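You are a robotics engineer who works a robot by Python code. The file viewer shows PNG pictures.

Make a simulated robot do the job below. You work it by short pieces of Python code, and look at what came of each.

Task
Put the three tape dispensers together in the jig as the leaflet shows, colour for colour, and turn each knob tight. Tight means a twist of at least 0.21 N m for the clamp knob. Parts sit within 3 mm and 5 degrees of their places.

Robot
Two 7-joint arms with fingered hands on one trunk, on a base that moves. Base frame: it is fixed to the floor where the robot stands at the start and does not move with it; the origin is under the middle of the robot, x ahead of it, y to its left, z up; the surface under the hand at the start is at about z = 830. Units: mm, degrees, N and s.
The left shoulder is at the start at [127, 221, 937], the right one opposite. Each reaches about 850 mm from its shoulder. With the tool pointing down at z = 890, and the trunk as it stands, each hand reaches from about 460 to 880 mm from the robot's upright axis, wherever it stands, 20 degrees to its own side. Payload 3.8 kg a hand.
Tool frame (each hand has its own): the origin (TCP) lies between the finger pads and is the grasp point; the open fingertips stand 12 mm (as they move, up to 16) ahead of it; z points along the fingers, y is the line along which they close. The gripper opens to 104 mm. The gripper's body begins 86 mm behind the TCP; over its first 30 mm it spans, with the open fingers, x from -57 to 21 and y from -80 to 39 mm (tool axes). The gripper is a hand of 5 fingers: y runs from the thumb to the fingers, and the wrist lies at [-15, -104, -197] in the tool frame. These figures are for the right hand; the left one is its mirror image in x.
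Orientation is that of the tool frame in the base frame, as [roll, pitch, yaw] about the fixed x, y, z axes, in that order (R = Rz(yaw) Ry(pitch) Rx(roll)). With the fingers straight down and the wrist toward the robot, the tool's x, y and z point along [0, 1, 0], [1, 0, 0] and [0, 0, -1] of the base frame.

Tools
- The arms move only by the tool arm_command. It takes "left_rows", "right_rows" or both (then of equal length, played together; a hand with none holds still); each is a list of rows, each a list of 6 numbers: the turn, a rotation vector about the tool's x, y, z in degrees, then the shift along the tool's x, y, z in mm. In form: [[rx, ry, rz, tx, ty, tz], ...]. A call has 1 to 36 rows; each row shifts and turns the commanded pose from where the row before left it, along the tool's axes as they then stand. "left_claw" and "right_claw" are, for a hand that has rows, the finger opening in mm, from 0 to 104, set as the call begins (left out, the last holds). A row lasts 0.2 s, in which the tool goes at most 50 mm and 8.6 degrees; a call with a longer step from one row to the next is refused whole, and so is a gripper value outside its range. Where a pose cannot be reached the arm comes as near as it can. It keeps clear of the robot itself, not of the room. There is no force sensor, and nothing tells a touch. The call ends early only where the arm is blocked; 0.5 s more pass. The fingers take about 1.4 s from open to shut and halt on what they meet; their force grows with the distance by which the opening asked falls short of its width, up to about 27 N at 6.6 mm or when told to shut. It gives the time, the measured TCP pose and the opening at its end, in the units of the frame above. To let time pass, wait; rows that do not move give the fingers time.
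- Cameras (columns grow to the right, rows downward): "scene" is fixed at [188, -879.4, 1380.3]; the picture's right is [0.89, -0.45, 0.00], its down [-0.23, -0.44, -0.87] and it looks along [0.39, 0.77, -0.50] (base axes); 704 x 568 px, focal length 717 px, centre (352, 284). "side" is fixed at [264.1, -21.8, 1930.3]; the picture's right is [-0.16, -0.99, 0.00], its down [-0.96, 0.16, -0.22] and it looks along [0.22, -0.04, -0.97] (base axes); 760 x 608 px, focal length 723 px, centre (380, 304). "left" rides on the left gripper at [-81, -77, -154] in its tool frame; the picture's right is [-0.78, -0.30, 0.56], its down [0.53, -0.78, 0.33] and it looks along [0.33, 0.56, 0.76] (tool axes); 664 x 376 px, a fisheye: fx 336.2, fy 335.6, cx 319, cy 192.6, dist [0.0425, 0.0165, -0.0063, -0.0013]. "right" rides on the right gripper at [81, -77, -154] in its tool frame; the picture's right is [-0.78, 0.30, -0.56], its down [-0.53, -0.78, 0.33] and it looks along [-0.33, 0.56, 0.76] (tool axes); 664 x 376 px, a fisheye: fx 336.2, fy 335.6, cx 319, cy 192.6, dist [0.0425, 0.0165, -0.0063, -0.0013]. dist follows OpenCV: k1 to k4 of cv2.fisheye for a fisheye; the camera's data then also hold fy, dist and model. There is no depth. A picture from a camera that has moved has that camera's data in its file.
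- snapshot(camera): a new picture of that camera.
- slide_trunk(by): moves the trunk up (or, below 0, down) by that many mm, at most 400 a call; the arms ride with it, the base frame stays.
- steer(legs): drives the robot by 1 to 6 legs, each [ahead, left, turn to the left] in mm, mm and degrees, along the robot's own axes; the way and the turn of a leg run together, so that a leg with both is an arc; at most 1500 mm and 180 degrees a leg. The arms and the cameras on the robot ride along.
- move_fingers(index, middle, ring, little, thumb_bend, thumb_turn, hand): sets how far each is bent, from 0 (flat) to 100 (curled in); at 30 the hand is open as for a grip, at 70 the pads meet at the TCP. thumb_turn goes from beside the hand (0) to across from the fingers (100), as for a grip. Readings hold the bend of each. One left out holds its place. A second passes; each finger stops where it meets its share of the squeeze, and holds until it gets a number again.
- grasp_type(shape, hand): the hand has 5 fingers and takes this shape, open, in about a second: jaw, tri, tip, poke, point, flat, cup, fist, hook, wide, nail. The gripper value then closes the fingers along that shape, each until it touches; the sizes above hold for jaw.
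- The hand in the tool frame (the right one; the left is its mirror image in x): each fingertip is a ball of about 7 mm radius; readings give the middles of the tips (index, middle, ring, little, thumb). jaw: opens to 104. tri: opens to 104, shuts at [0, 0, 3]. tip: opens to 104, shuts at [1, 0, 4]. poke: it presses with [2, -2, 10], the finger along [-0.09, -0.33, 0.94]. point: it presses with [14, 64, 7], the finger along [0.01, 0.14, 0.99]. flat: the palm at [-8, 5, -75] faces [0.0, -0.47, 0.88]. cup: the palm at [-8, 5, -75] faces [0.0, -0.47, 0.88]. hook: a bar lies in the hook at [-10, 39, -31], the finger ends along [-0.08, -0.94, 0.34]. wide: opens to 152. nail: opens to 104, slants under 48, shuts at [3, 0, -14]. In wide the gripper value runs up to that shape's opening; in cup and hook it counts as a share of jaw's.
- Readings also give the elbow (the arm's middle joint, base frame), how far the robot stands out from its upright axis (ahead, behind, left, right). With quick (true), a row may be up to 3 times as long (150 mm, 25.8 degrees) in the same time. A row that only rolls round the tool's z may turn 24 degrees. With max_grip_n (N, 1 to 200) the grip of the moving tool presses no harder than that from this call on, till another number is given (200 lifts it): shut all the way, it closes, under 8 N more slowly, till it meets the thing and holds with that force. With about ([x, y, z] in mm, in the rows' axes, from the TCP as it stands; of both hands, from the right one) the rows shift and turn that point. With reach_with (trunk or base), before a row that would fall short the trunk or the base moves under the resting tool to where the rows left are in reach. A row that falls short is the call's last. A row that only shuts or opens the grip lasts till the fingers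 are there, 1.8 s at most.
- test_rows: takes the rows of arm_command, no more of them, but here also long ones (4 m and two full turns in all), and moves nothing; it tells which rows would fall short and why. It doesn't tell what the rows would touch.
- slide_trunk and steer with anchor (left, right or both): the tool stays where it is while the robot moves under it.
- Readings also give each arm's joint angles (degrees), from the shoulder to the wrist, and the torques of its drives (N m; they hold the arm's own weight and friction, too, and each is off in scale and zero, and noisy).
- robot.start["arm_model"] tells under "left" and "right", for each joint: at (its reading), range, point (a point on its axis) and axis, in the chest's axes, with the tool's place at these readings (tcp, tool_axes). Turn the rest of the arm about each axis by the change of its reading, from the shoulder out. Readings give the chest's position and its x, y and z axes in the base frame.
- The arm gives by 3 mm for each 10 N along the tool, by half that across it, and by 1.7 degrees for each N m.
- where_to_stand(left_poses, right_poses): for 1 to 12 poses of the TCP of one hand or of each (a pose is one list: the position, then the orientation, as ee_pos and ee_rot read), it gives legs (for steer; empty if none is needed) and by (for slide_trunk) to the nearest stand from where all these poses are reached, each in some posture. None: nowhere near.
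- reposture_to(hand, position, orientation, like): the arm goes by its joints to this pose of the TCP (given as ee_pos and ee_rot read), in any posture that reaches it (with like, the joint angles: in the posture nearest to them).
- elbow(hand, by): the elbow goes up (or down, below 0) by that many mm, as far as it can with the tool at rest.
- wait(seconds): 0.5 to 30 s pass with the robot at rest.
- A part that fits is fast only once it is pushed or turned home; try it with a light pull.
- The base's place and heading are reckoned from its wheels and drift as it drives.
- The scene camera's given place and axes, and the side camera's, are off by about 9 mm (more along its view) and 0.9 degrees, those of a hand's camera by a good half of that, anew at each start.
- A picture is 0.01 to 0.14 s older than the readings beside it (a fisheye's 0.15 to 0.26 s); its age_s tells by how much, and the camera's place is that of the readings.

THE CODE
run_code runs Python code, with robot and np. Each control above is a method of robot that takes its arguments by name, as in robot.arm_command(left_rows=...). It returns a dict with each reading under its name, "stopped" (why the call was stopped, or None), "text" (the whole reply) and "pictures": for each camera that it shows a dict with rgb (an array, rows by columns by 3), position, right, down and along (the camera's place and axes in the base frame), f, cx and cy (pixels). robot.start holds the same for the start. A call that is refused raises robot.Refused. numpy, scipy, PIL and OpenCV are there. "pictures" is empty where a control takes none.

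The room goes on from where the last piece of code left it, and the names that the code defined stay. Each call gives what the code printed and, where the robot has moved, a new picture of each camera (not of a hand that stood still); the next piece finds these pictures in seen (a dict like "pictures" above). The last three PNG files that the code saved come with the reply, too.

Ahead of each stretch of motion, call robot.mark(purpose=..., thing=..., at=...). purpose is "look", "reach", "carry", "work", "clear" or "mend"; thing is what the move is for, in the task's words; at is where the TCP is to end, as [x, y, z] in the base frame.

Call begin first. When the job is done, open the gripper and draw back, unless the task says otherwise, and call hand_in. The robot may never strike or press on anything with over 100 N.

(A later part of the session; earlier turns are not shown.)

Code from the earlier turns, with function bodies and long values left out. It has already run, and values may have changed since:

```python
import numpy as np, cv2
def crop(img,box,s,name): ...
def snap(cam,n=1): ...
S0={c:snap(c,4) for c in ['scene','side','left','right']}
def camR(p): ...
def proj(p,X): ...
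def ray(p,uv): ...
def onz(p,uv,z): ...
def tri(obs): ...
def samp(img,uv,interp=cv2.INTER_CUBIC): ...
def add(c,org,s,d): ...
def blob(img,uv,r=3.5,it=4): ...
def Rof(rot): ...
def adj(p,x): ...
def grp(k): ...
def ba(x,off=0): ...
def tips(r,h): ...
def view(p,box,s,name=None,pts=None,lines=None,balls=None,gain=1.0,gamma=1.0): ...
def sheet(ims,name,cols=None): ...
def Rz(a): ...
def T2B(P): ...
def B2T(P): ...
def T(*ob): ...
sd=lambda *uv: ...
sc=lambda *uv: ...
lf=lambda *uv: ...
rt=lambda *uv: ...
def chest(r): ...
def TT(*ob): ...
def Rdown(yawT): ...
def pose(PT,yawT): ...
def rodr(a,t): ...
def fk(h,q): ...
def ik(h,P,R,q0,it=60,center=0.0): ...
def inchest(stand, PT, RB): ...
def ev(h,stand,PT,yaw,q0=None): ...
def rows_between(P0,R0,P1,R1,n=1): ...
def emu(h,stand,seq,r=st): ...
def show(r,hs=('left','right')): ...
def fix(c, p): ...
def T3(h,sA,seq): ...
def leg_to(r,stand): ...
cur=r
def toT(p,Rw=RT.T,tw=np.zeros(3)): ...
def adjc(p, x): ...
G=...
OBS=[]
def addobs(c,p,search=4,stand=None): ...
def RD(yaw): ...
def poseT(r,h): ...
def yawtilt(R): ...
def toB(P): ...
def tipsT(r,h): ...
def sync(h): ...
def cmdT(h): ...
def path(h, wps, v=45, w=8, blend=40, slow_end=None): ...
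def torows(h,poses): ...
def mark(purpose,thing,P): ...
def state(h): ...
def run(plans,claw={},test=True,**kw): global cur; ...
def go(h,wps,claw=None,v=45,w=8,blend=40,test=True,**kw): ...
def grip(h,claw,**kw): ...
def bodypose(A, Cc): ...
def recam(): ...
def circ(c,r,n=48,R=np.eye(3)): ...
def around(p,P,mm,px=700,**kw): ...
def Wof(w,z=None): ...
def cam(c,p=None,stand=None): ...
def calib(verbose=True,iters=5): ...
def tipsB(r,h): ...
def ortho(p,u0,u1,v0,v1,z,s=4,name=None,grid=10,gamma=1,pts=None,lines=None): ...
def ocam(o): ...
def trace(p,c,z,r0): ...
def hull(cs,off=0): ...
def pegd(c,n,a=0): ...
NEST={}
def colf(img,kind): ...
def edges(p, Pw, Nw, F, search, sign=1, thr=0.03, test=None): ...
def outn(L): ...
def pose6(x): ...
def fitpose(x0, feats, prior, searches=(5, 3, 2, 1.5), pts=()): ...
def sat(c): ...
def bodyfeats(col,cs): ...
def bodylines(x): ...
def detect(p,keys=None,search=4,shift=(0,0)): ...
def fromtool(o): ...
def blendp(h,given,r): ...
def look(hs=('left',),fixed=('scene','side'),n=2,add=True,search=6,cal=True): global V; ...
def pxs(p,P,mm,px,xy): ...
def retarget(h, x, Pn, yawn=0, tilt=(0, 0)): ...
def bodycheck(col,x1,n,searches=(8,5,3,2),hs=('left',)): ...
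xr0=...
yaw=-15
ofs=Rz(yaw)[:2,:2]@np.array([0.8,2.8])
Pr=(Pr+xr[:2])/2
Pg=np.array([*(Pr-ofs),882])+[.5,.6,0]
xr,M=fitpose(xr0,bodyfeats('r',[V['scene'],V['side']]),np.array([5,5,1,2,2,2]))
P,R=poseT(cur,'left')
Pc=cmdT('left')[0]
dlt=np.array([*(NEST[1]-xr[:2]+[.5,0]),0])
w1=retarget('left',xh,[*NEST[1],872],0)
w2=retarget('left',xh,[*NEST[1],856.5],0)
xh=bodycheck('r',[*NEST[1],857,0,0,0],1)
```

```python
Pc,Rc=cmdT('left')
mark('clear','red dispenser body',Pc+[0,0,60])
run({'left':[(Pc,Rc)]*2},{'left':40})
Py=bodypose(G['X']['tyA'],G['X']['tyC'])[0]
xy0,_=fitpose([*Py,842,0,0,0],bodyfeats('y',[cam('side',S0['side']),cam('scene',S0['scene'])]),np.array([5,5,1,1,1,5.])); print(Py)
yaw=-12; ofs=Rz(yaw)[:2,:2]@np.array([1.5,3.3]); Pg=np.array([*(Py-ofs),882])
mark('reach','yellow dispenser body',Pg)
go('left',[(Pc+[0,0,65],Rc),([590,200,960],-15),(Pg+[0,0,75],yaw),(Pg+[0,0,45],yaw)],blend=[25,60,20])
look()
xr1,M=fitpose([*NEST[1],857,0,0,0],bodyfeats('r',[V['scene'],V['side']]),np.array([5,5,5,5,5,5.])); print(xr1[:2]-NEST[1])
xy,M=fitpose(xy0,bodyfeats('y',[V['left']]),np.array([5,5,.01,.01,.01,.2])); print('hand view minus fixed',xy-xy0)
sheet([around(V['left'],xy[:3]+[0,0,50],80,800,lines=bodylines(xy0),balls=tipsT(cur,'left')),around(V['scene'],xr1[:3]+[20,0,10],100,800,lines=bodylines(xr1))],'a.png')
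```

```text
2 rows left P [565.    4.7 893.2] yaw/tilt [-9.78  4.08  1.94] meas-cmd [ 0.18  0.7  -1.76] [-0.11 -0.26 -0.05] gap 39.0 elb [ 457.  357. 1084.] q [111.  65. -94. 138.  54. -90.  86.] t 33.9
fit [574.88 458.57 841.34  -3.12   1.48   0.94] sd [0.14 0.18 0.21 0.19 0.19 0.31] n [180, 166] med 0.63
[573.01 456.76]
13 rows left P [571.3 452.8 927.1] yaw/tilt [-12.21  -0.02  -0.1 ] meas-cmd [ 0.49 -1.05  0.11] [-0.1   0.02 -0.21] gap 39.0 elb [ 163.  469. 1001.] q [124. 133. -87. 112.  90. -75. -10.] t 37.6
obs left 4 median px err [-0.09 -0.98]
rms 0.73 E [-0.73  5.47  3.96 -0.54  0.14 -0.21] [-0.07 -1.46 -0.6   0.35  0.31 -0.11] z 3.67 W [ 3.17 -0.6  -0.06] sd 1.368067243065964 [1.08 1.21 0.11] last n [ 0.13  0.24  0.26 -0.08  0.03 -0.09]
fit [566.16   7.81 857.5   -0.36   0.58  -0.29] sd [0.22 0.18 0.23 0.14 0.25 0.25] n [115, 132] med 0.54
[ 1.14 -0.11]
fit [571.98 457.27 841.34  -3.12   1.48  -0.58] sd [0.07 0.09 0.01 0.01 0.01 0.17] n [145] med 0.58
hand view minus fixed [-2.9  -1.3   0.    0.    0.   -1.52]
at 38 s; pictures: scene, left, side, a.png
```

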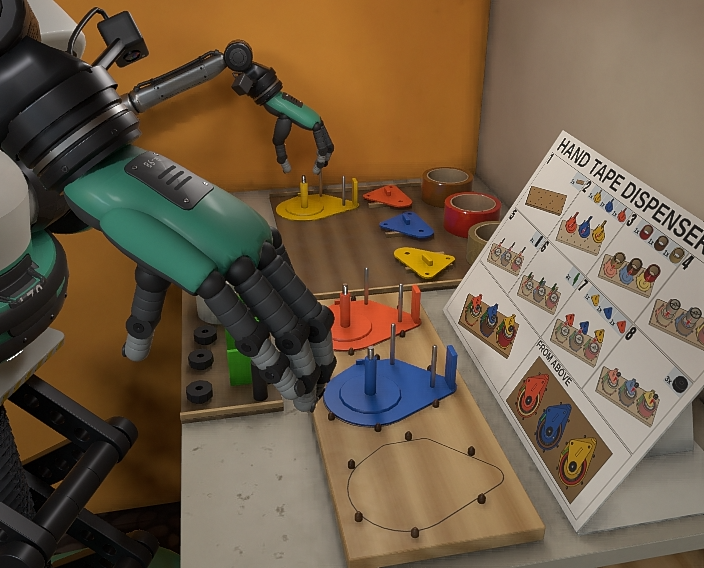

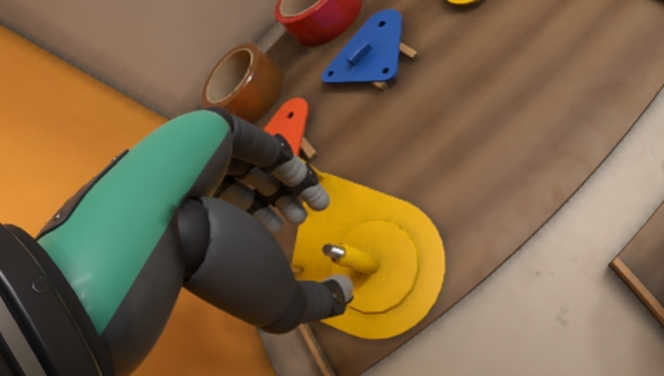

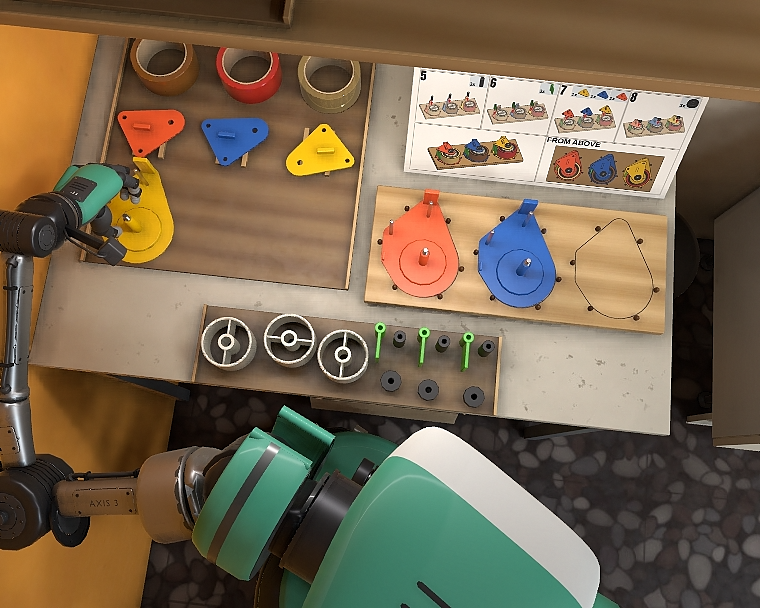

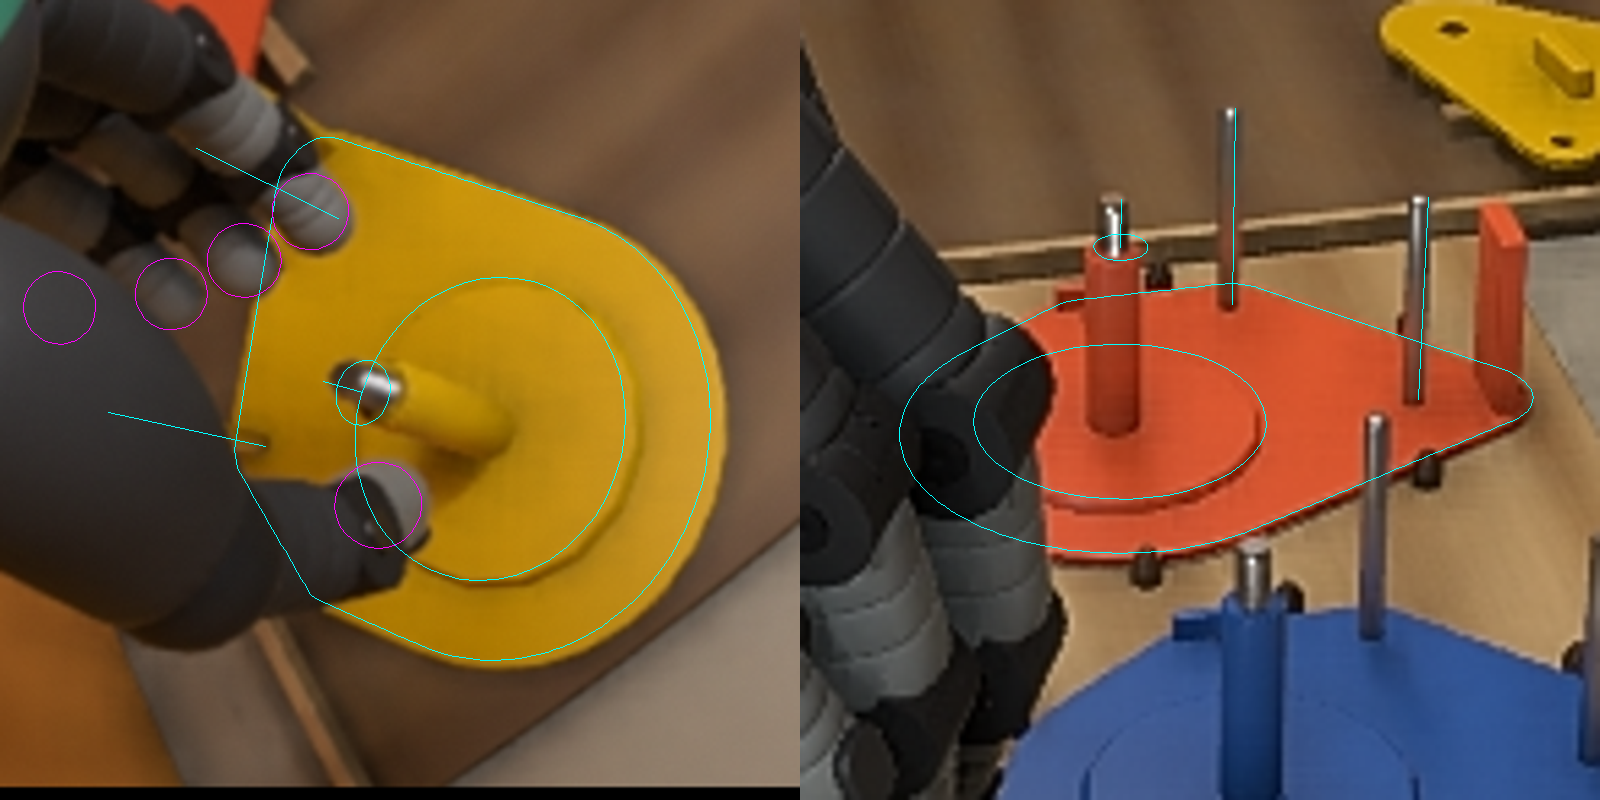

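```python
Py=np.array([572.6,456.7]); Pg=np.array([*(Py-ofs),882])
mark('reach','yellow dispenser body',Pg)
go('left',[(Pg,yaw)],v=22)
grip('left',6)
```

```text
4 rows left P [569.9 453.9 883.1] yaw/tilt [-12.2   -0.02  -0.1 ] meas-cmd [-0.54  0.14  1.07] [-0.1   0.02 -0.2 ] gap 39.0 elb [150. 467. 993.] q [124. 136. -93. 113.  88. -69. -12.] t 38.8
1 rows left P [569.8 454.  883.4] yaw/tilt [-12.2    0.08  -0.12] meas-cmd [-0.66  0.21  1.37] [-0.12 -0.08 -0.2 ] gap 6.1 elb [154. 466. 995.] q [124. 136. -93. 113.  88. -69. -12.] t 40.3
tips [[-5.9, 4.4, 2.0], [11.0, 12.0, 5.0], [28.7, 4.8, 0.1], [43.8, 7.1, -12.0], [-1.1, -9.0, 2.1]] bend [71.0, 66.0, 71.0, 71.0, 67.0, 100.0]
at 40 s; pictures: scene, left, side
```

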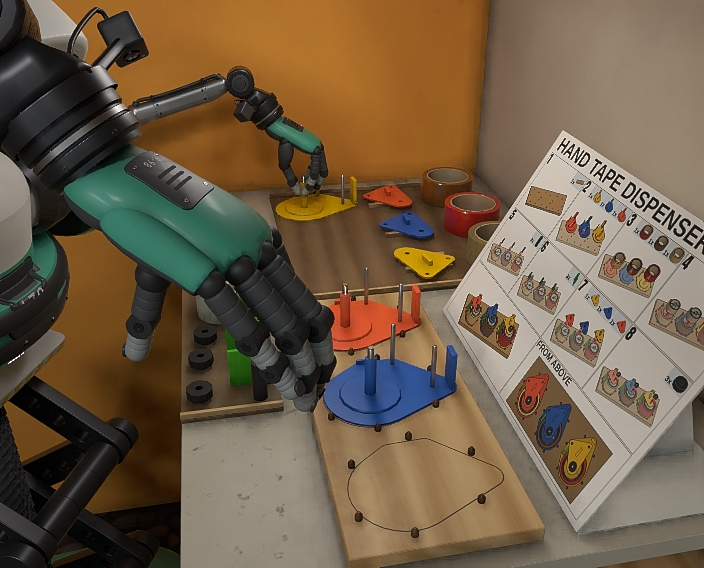

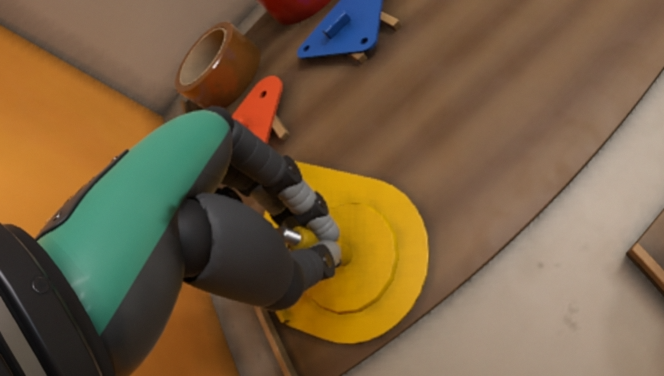

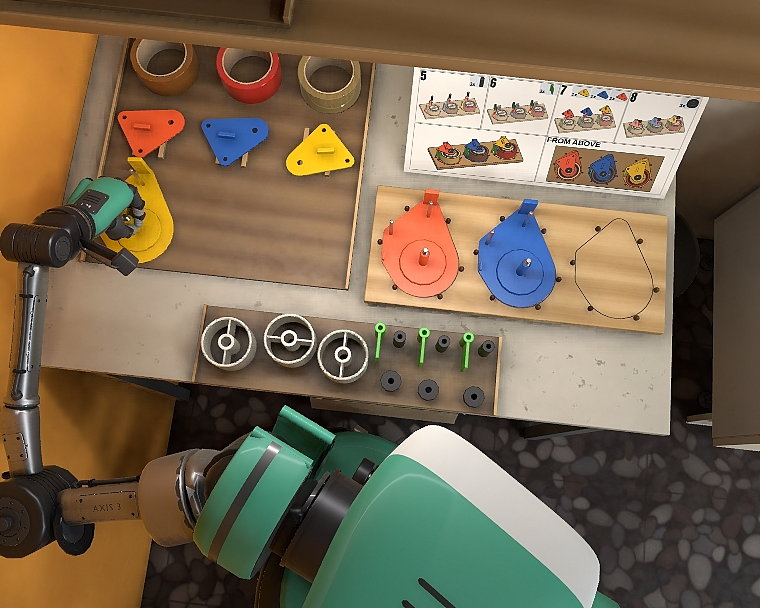

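```python
ft=np.array(cur['left_fingertips']); assert 5<ft[0,1]<12 and 9<ft[1,1]<15.5 and -12<ft[4,1]<-5, ft
Pc=cmdT('left')[0]; dlt=np.array([*(NEST[3]-Py+[2,0]),0])
mark('carry','yellow dispenser body',Pc+dlt+[0,0,14])
go('left',[(Pc+[0,0,50],yaw),([590,230,1000],yaw),(Pc+dlt+[0,40,118],yaw),(Pc+dlt+[0,0,85],yaw),(Pc+dlt+[0,0,40],yaw)],blend=[25,80,30,20],v=45)
xh=bodycheck('y',[*NEST[3],882,0,0,0],3)
```

```text
Traceback (most recent call last):
  File "code40", line 2, in <module>
    ft=np.array(cur['left_fingertips']); assert 5<ft[0,1]<12 and 9<ft[1,1]<15.5 and -12<ft[4,1]<-5, ft
                                                ^^^^^^^^^^^^^^^^^^^^^^^^^^^^^^^^^^^^^^^^^^^^^^^^^^
AssertionError: [[ -5.9   4.4   2. ]
 [ 11.   12.    5. ]
 [ 28.7   4.8   0.1]
 [ 43.8   7.1 -12. ]
 [ -1.1  -9.    2.1]]
at 40 s; pictures: none, as the robot has not moved
```

```python
look(cal=False,add=False)
xy,M=fitpose([*Py,842,0,0,3],bodyfeats('y',[V['left']]),np.array([5,5,.01,.01,.01,5]))
P,R=poseT(cur,'left'); print('spindle in tool',R.T@(pose6(xy)[0]+pose6(xy)[1]@[0,0,38]-P))
sheet([around(V['left'],P,35,800,gamma=.8),around(V['scene'],P,60,800,gamma=.8,lines=bodylines(xy))],'a.png')
```

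```text
fit [571.96 457.53 842.    -0.    -0.     4.39] sd [0.07 0.07 0.01 0.01 0.01 0.14] n [144] med 0.56
spindle in tool [3.92 1.37 3.36]
at 40 s; pictures: a.png
```

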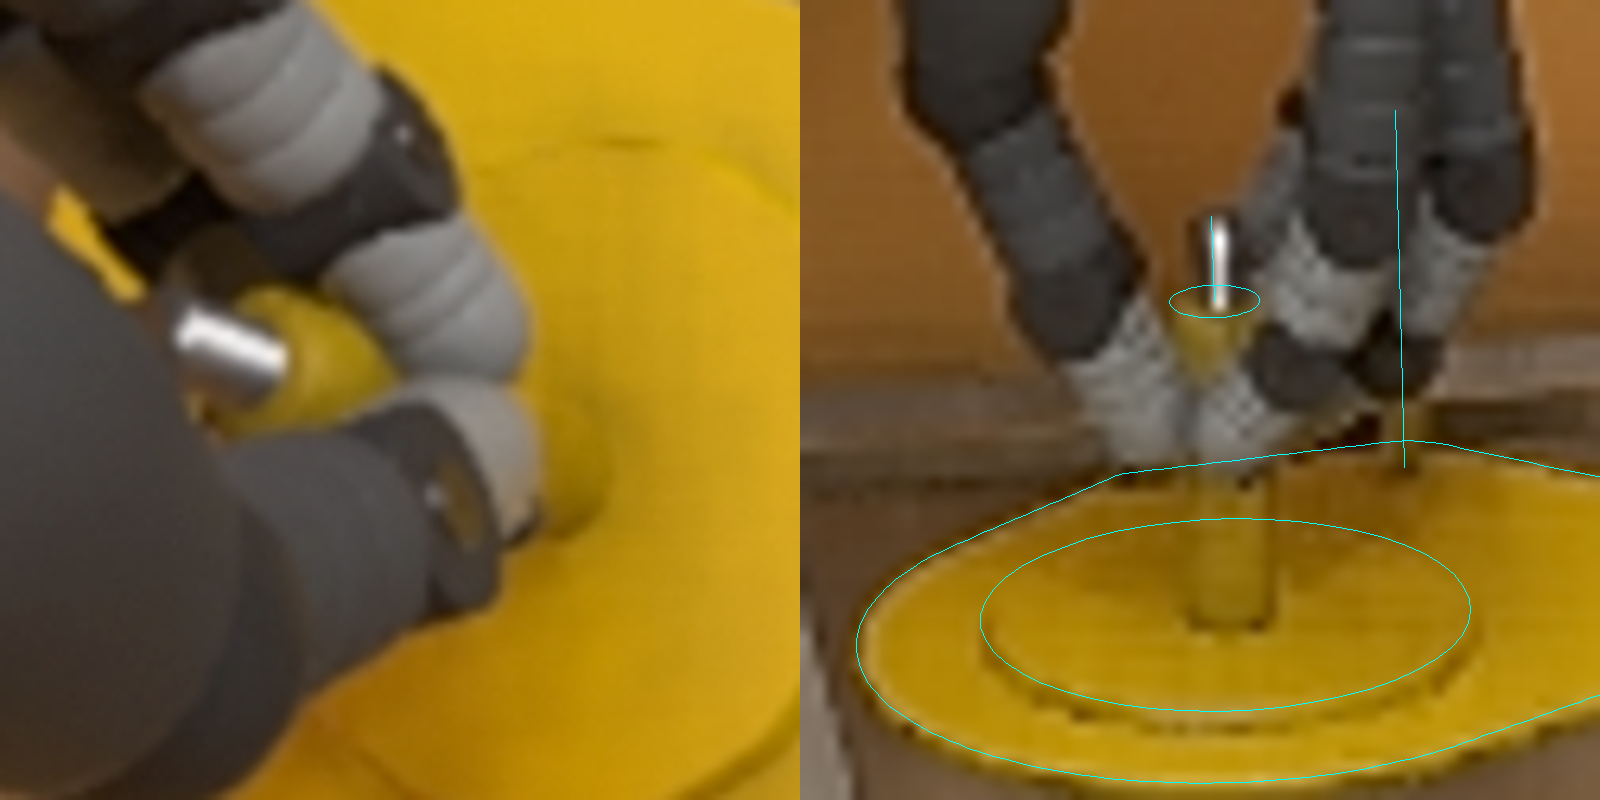

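```python
Pc=cmdT('left')[0]; dlt=np.array([*(NEST[3]-xy[:2]+[2,0]),0])
mark('carry','yellow dispenser body',Pc+dlt+[0,0,14])
go('left',[(Pc+[0,0,50],yaw),([590,230,1010],yaw),(Pc+dlt+[0,40,125],yaw),(Pc+dlt+[0,0,90],yaw),(Pc+dlt+[0,0,50],yaw)],blend=[25,80,30,20],v=45)
xh=bodycheck('y',[*NEST[3],892,0,3,0],3)
```

```text
20 rows left P [ 564.3 -295.   931.3] yaw/tilt [-12.2   -0.02  -0.1 ] meas-cmd [-1.14  0.23 -0.73] [-0.1   0.02 -0.2 ] gap 4.5 elb [ 483.   70. 1109.] q [115.   6. -91.  80.  63. -90.  86.] t 44.8
obs left 4 median px err [ 1.7  -1.04]
rms 0.73 E [-0.76  5.46  4.   -0.58  0.14 -0.22] [-0.06 -1.48 -0.35  0.36  0.29 -0.11] z 3.96 W [ 3.09 -0.71 -0.06] sd 1.2977983042815633 [0.98 1.17 0.1 ] last n [-0.69 -0.08 -1.24 -0.1  -0.15 -0.18]
fit [ 550.32 -290.98  890.2    -3.61   15.68   -2.89] sd [0.08 0.07 0.13 0.12 0.12 0.13] n [155, 158, 72] med 0.84
off nest [-14.62   0.54] [[-5.5, 7.7, 3.2], [10.7, 9.9, 5.6], [27.4, 4.0, -0.3], [43.0, 5.1, -12.6], [0.0, -14.3, 2.9]]
at 45 s; pictures: scene, left, side, a.png
```

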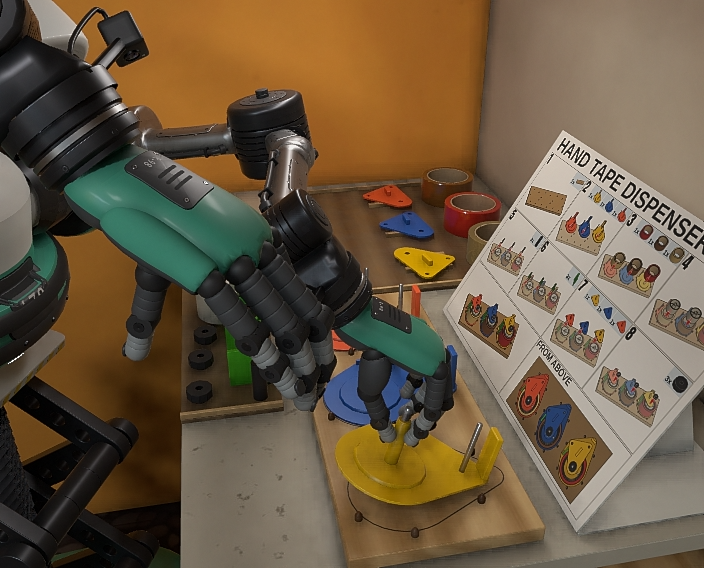

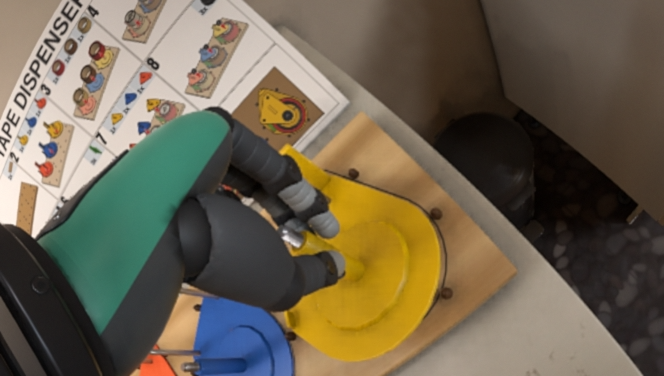

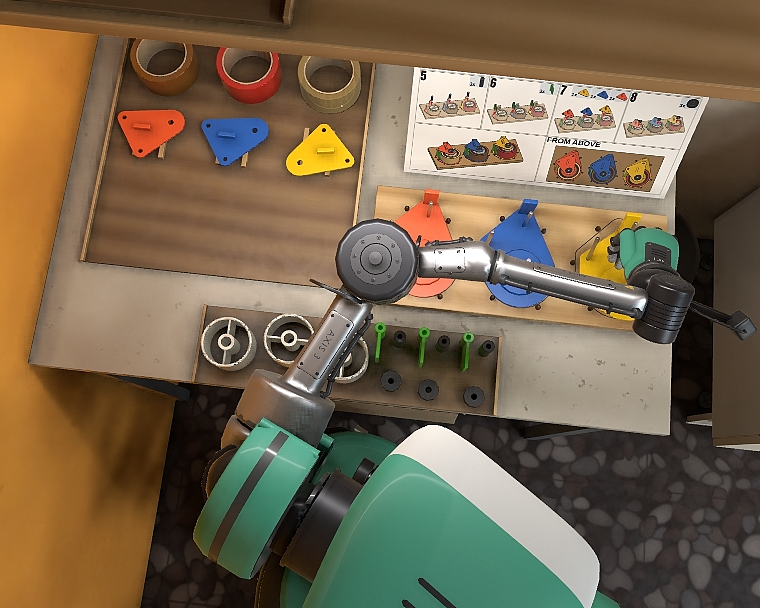

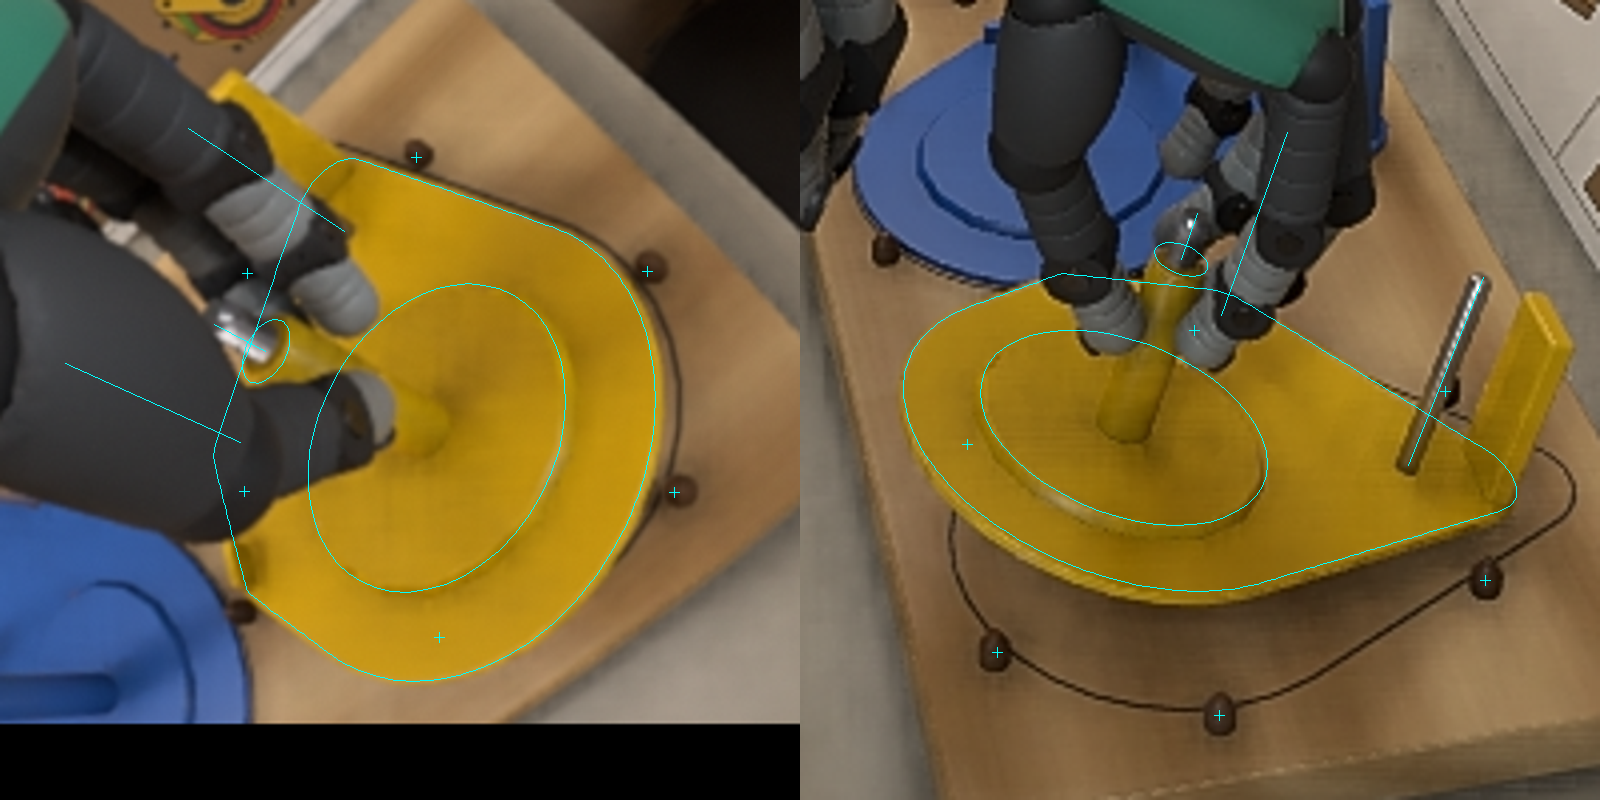

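```python
w1=retarget('left',xh,[*NEST[3],878],0)
mark('carry','yellow dispenser body',w1[0]-[0,0,21])
go('left',[w1],v=12,w=6)
xh=bodycheck('y',[*NEST[3],878,0,1,0],3)
```

```text
4 rows left P [ 567.2 -298.9  921.7] yaw/tilt [-9.82 15.42  3.72] meas-cmd [-1.05 -0.98 -0.67] [0.13 0.04 0.13] gap 4.5 elb [ 467.   45. 1119.] q [116.   0. -99.  83.  52. -94.  95.] t 46.5
obs left 4 median px err [ 1.32 -0.23]
rms 0.74 E [-0.74  5.38  4.63 -0.58  0.15 -0.23] [-0.1  -1.6   0.19  0.35  0.3  -0.11] z 4.68 W [ 2.6  -0.82 -0.05] sd 1.221258932668021 [0.92 1.15 0.1 ] last n [-1.54 -0.5  -0.12  0.03  0.12 -0.42]
fit [ 563.62 -291.84  879.88   -0.71    2.86    0.39] sd [0.09 0.07 0.13 0.13 0.13 0.12] n [155, 124, 100] med 0.58
off nest [-1.32 -0.32] [[-5.5, 7.7, 3.2], [10.6, 10.8, 5.1], [27.4, 4.0, -0.3], [43.0, 5.1, -12.6], [0.0, -14.3, 2.9]]
at 47 s; pictures: scene, left, side, a.png
```

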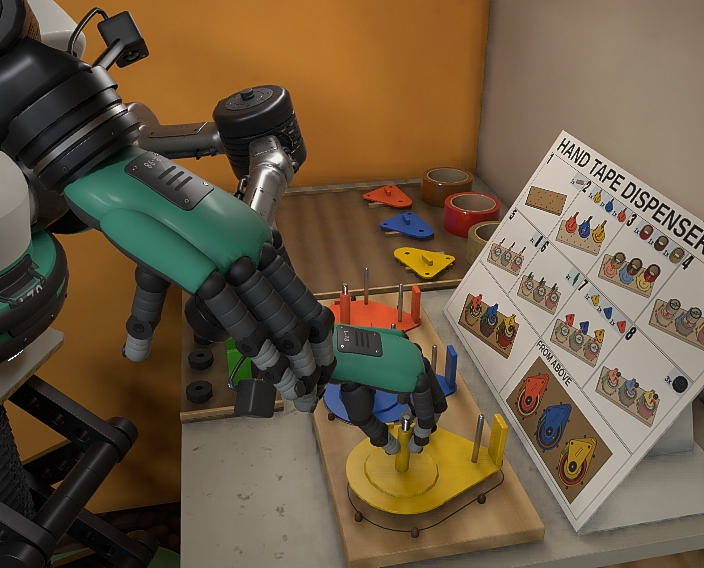

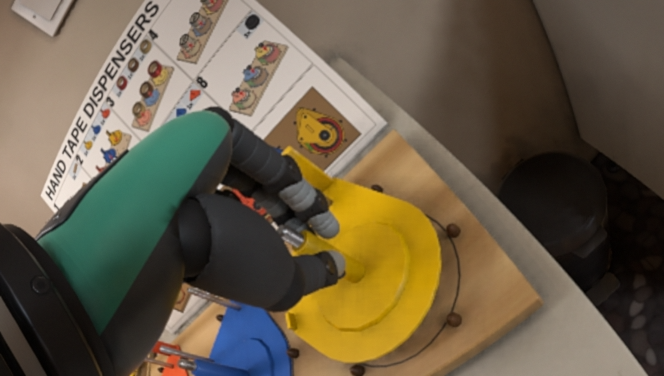

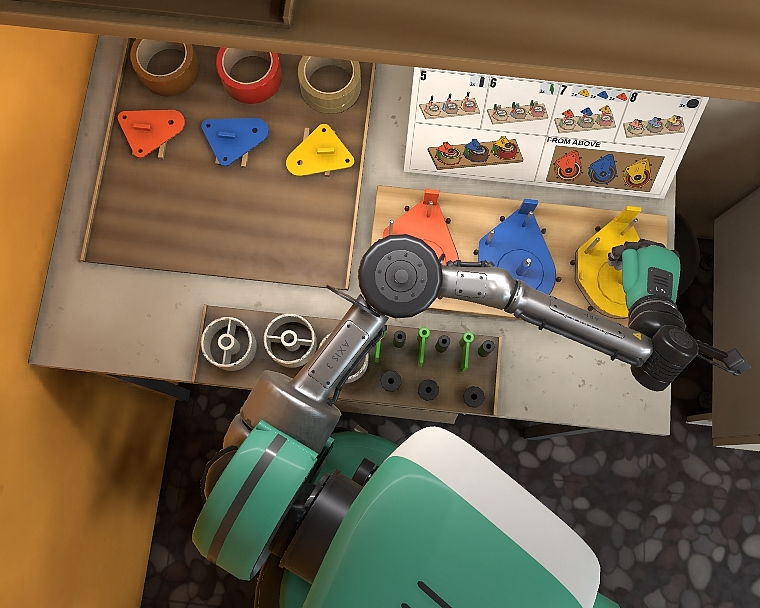

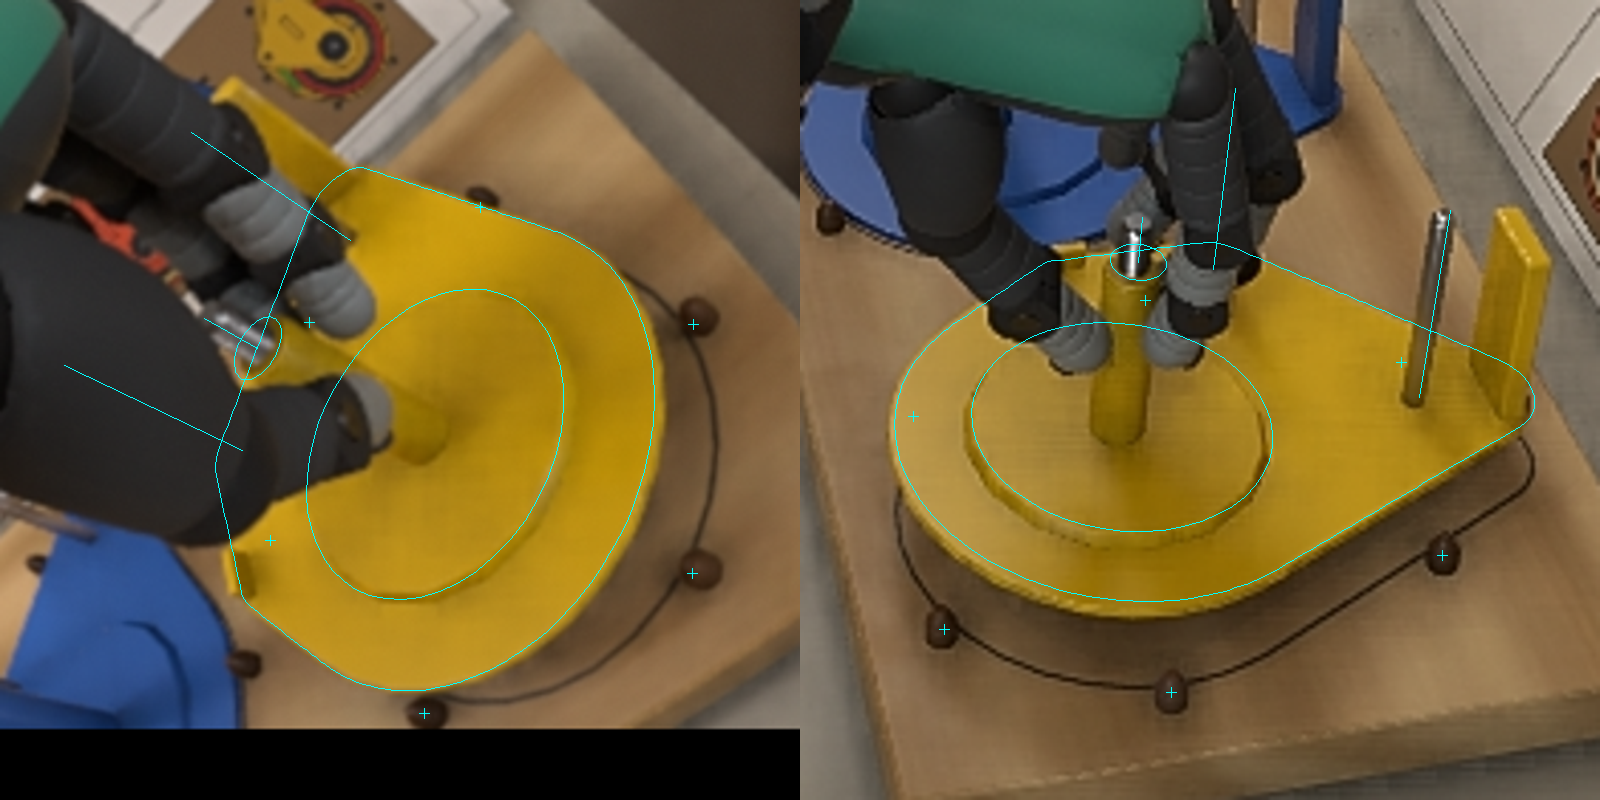

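```python
tg=NEST[3]+[.7,0]
w1=retarget('left',xh,[*tg,872],0); w2=retarget('left',xh,[*tg,857.5],0)
mark('carry','yellow dispenser body',w2[0])
go('left',[w1,w2],v=[10,7],w=5,blend=3)
xh=bodycheck('y',[*NEST[3],857,0,0,0],3)
```

```text
4 rows left P [ 566.3 -297.6  900.5] yaw/tilt [-10.63  18.12   4.15] meas-cmd [-1.42  0.46 -0.26] [0.01 0.11 0.01] gap 4.5 elb [ 467.   39. 1107.] q [ 114.   -1. -102.   84.   49.  -94.   98.] t 47.8
obs left 6 median px err [ 0.69 -2.56]
rms 0.77 E [-0.87  5.42  5.12 -0.6   0.14 -0.29] [-0.13 -1.99  0.49  0.37  0.31 -0.13] z 5.19 W [ 1.99 -0.41 -0.11] sd 1.1592748064520497 [0.87 1.13 0.09] last n [-1.04  0.76 -0.43 -0.09  0.1  -0.37]
fit [ 564.73 -291.36  858.16    0.19    0.97   -2.22] sd [0.11 0.09 0.14 0.15 0.13 0.15] n [151, 133, 128] med 1.15
off nest [-0.22  0.16] [[-5.5, 7.7, 3.2], [10.6, 10.8, 5.1], [27.4, 4.0, -0.3], [43.0, 5.1, -12.6], [-1.2, -13.8, 3.0]]
at 48 s; pictures: scene, left, side, a.png
```

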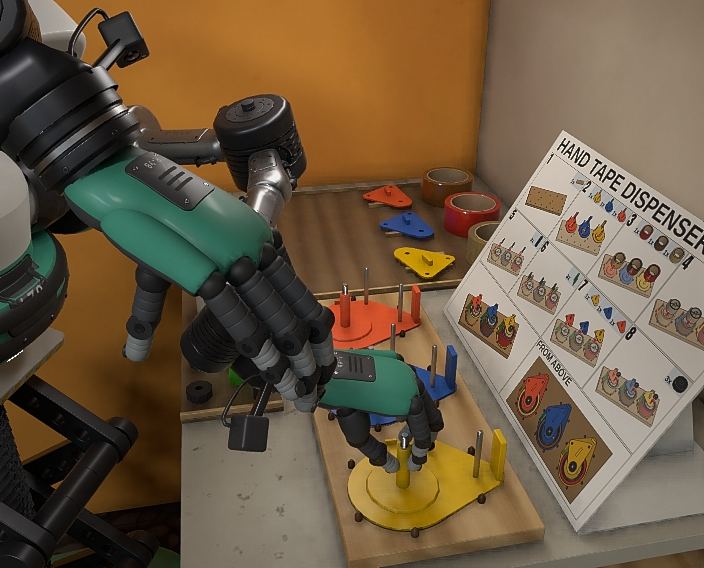

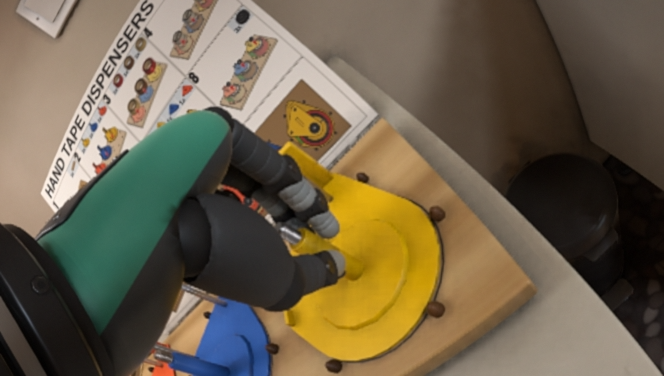

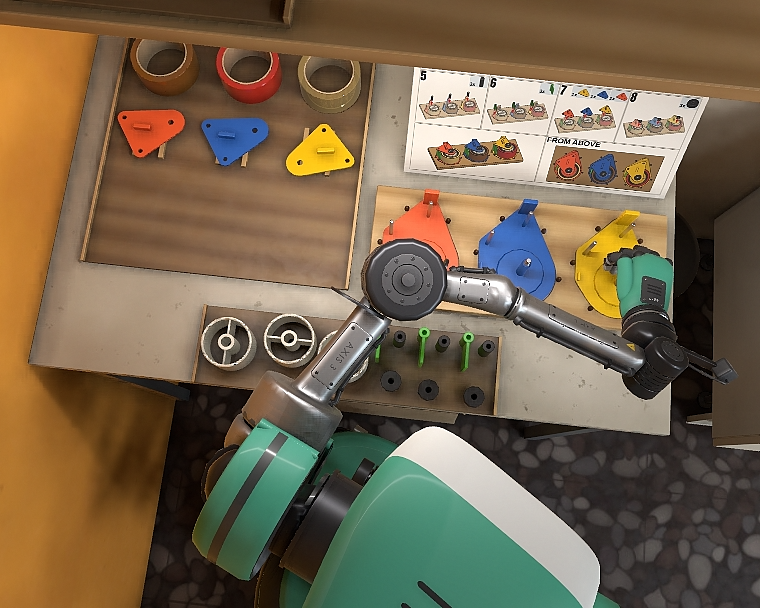

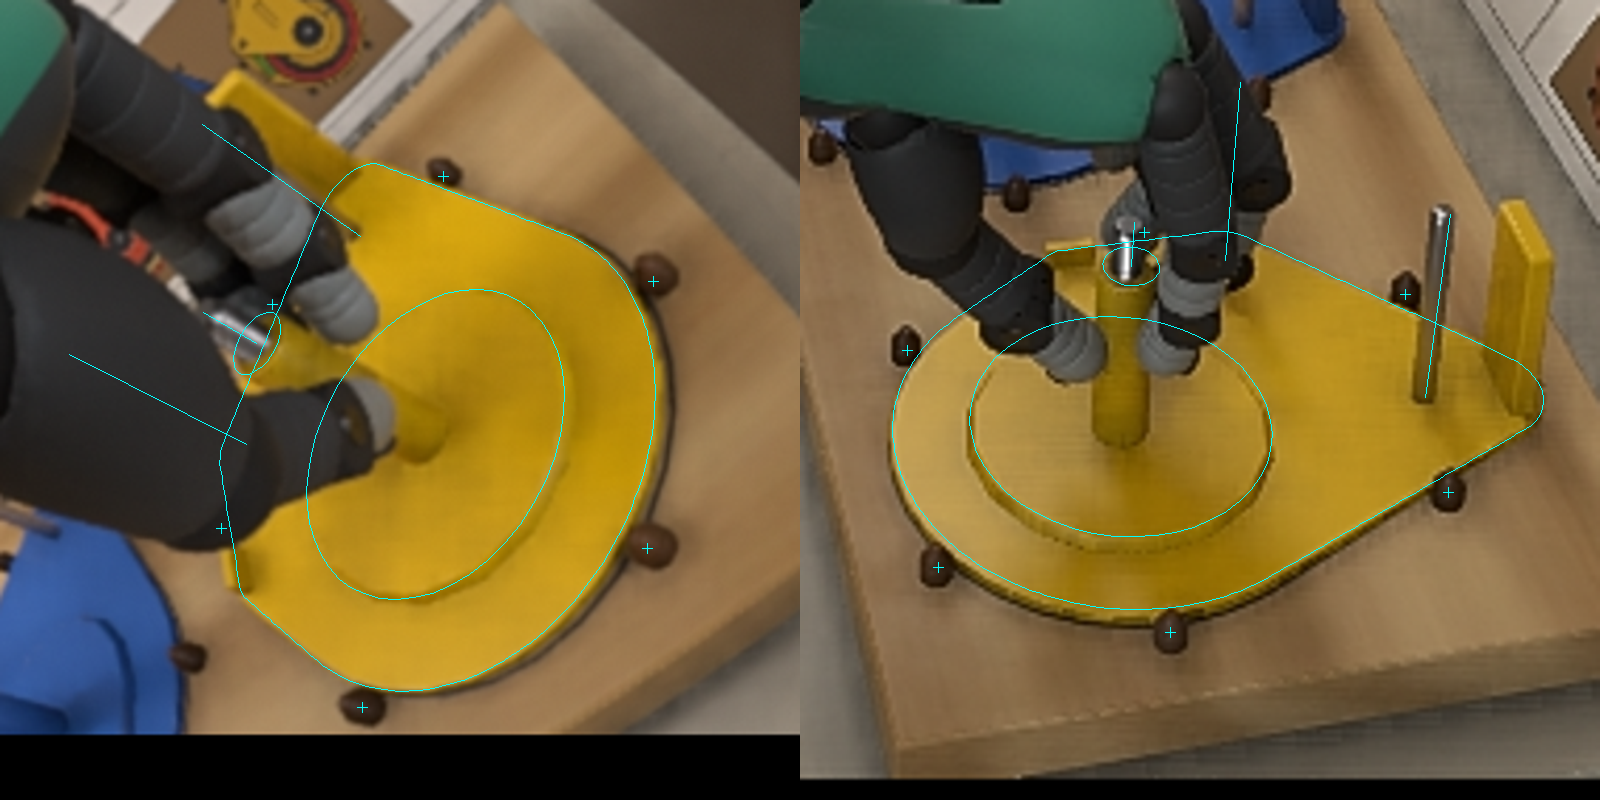

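```python
Pc,Rc=cmdT('left')
mark('clear','yellow dispenser body',Pc+[-5,0,75])
run({'left':[(Pc,Rc)]*2},{'left':38})
go('left',[(Pc+[-3,0,45],Rc),([570,-240,990],RD(-15))],blend=25)
ROLL={'tan':np.array([853.,187.5,889.5]),'red':np.array([854.5,318.5,889.5]),'brown':np.array([853.,455.5,889.5])}
ims=[]
for nm,oi in [('tan',8),('red',None),('brown',None)]:
    c=ROLL[nm]; best=[o for o in OBS if o['c']=='left' and 'p' in o]
    best=min(best,key=lambda o:np.linalg.norm(o['p']['position']-toB(c+[-330,-60,200])) )
    for p in (ocam(best),cam('side',S0['side']),cam('scene',S0['scene'])):
        ims.append(around(p,c,65,500,lines=[circ(c,49),circ(c,38),circ(c-[0,0,48],49)]))
sheet(ims,'a.png',3)
```

```text
2 rows left P [ 565.1 -297.6  901. ] yaw/tilt [-10.69  18.13   4.13] meas-cmd [-1.66  0.6  -0.26] [0.01 0.11 0.01] gap 38.1 elb [ 467.   43. 1108.] q [ 114.   -1. -102.   84.   49.  -94.   98.] t 49.3
5 rows left P [ 569.1 -239.1  988.4] yaw/tilt [-14.94   0.03   0.1 ] meas-cmd [-0.94  0.89 -1.61] [ 0.1  -0.03  0.06] gap 37.7 elb [ 498.  128. 1134.] q [119.  17. -88.  92.  68. -92.  82.] t 51.4
at 51 s; pictures: scene, left, side, a.png
```

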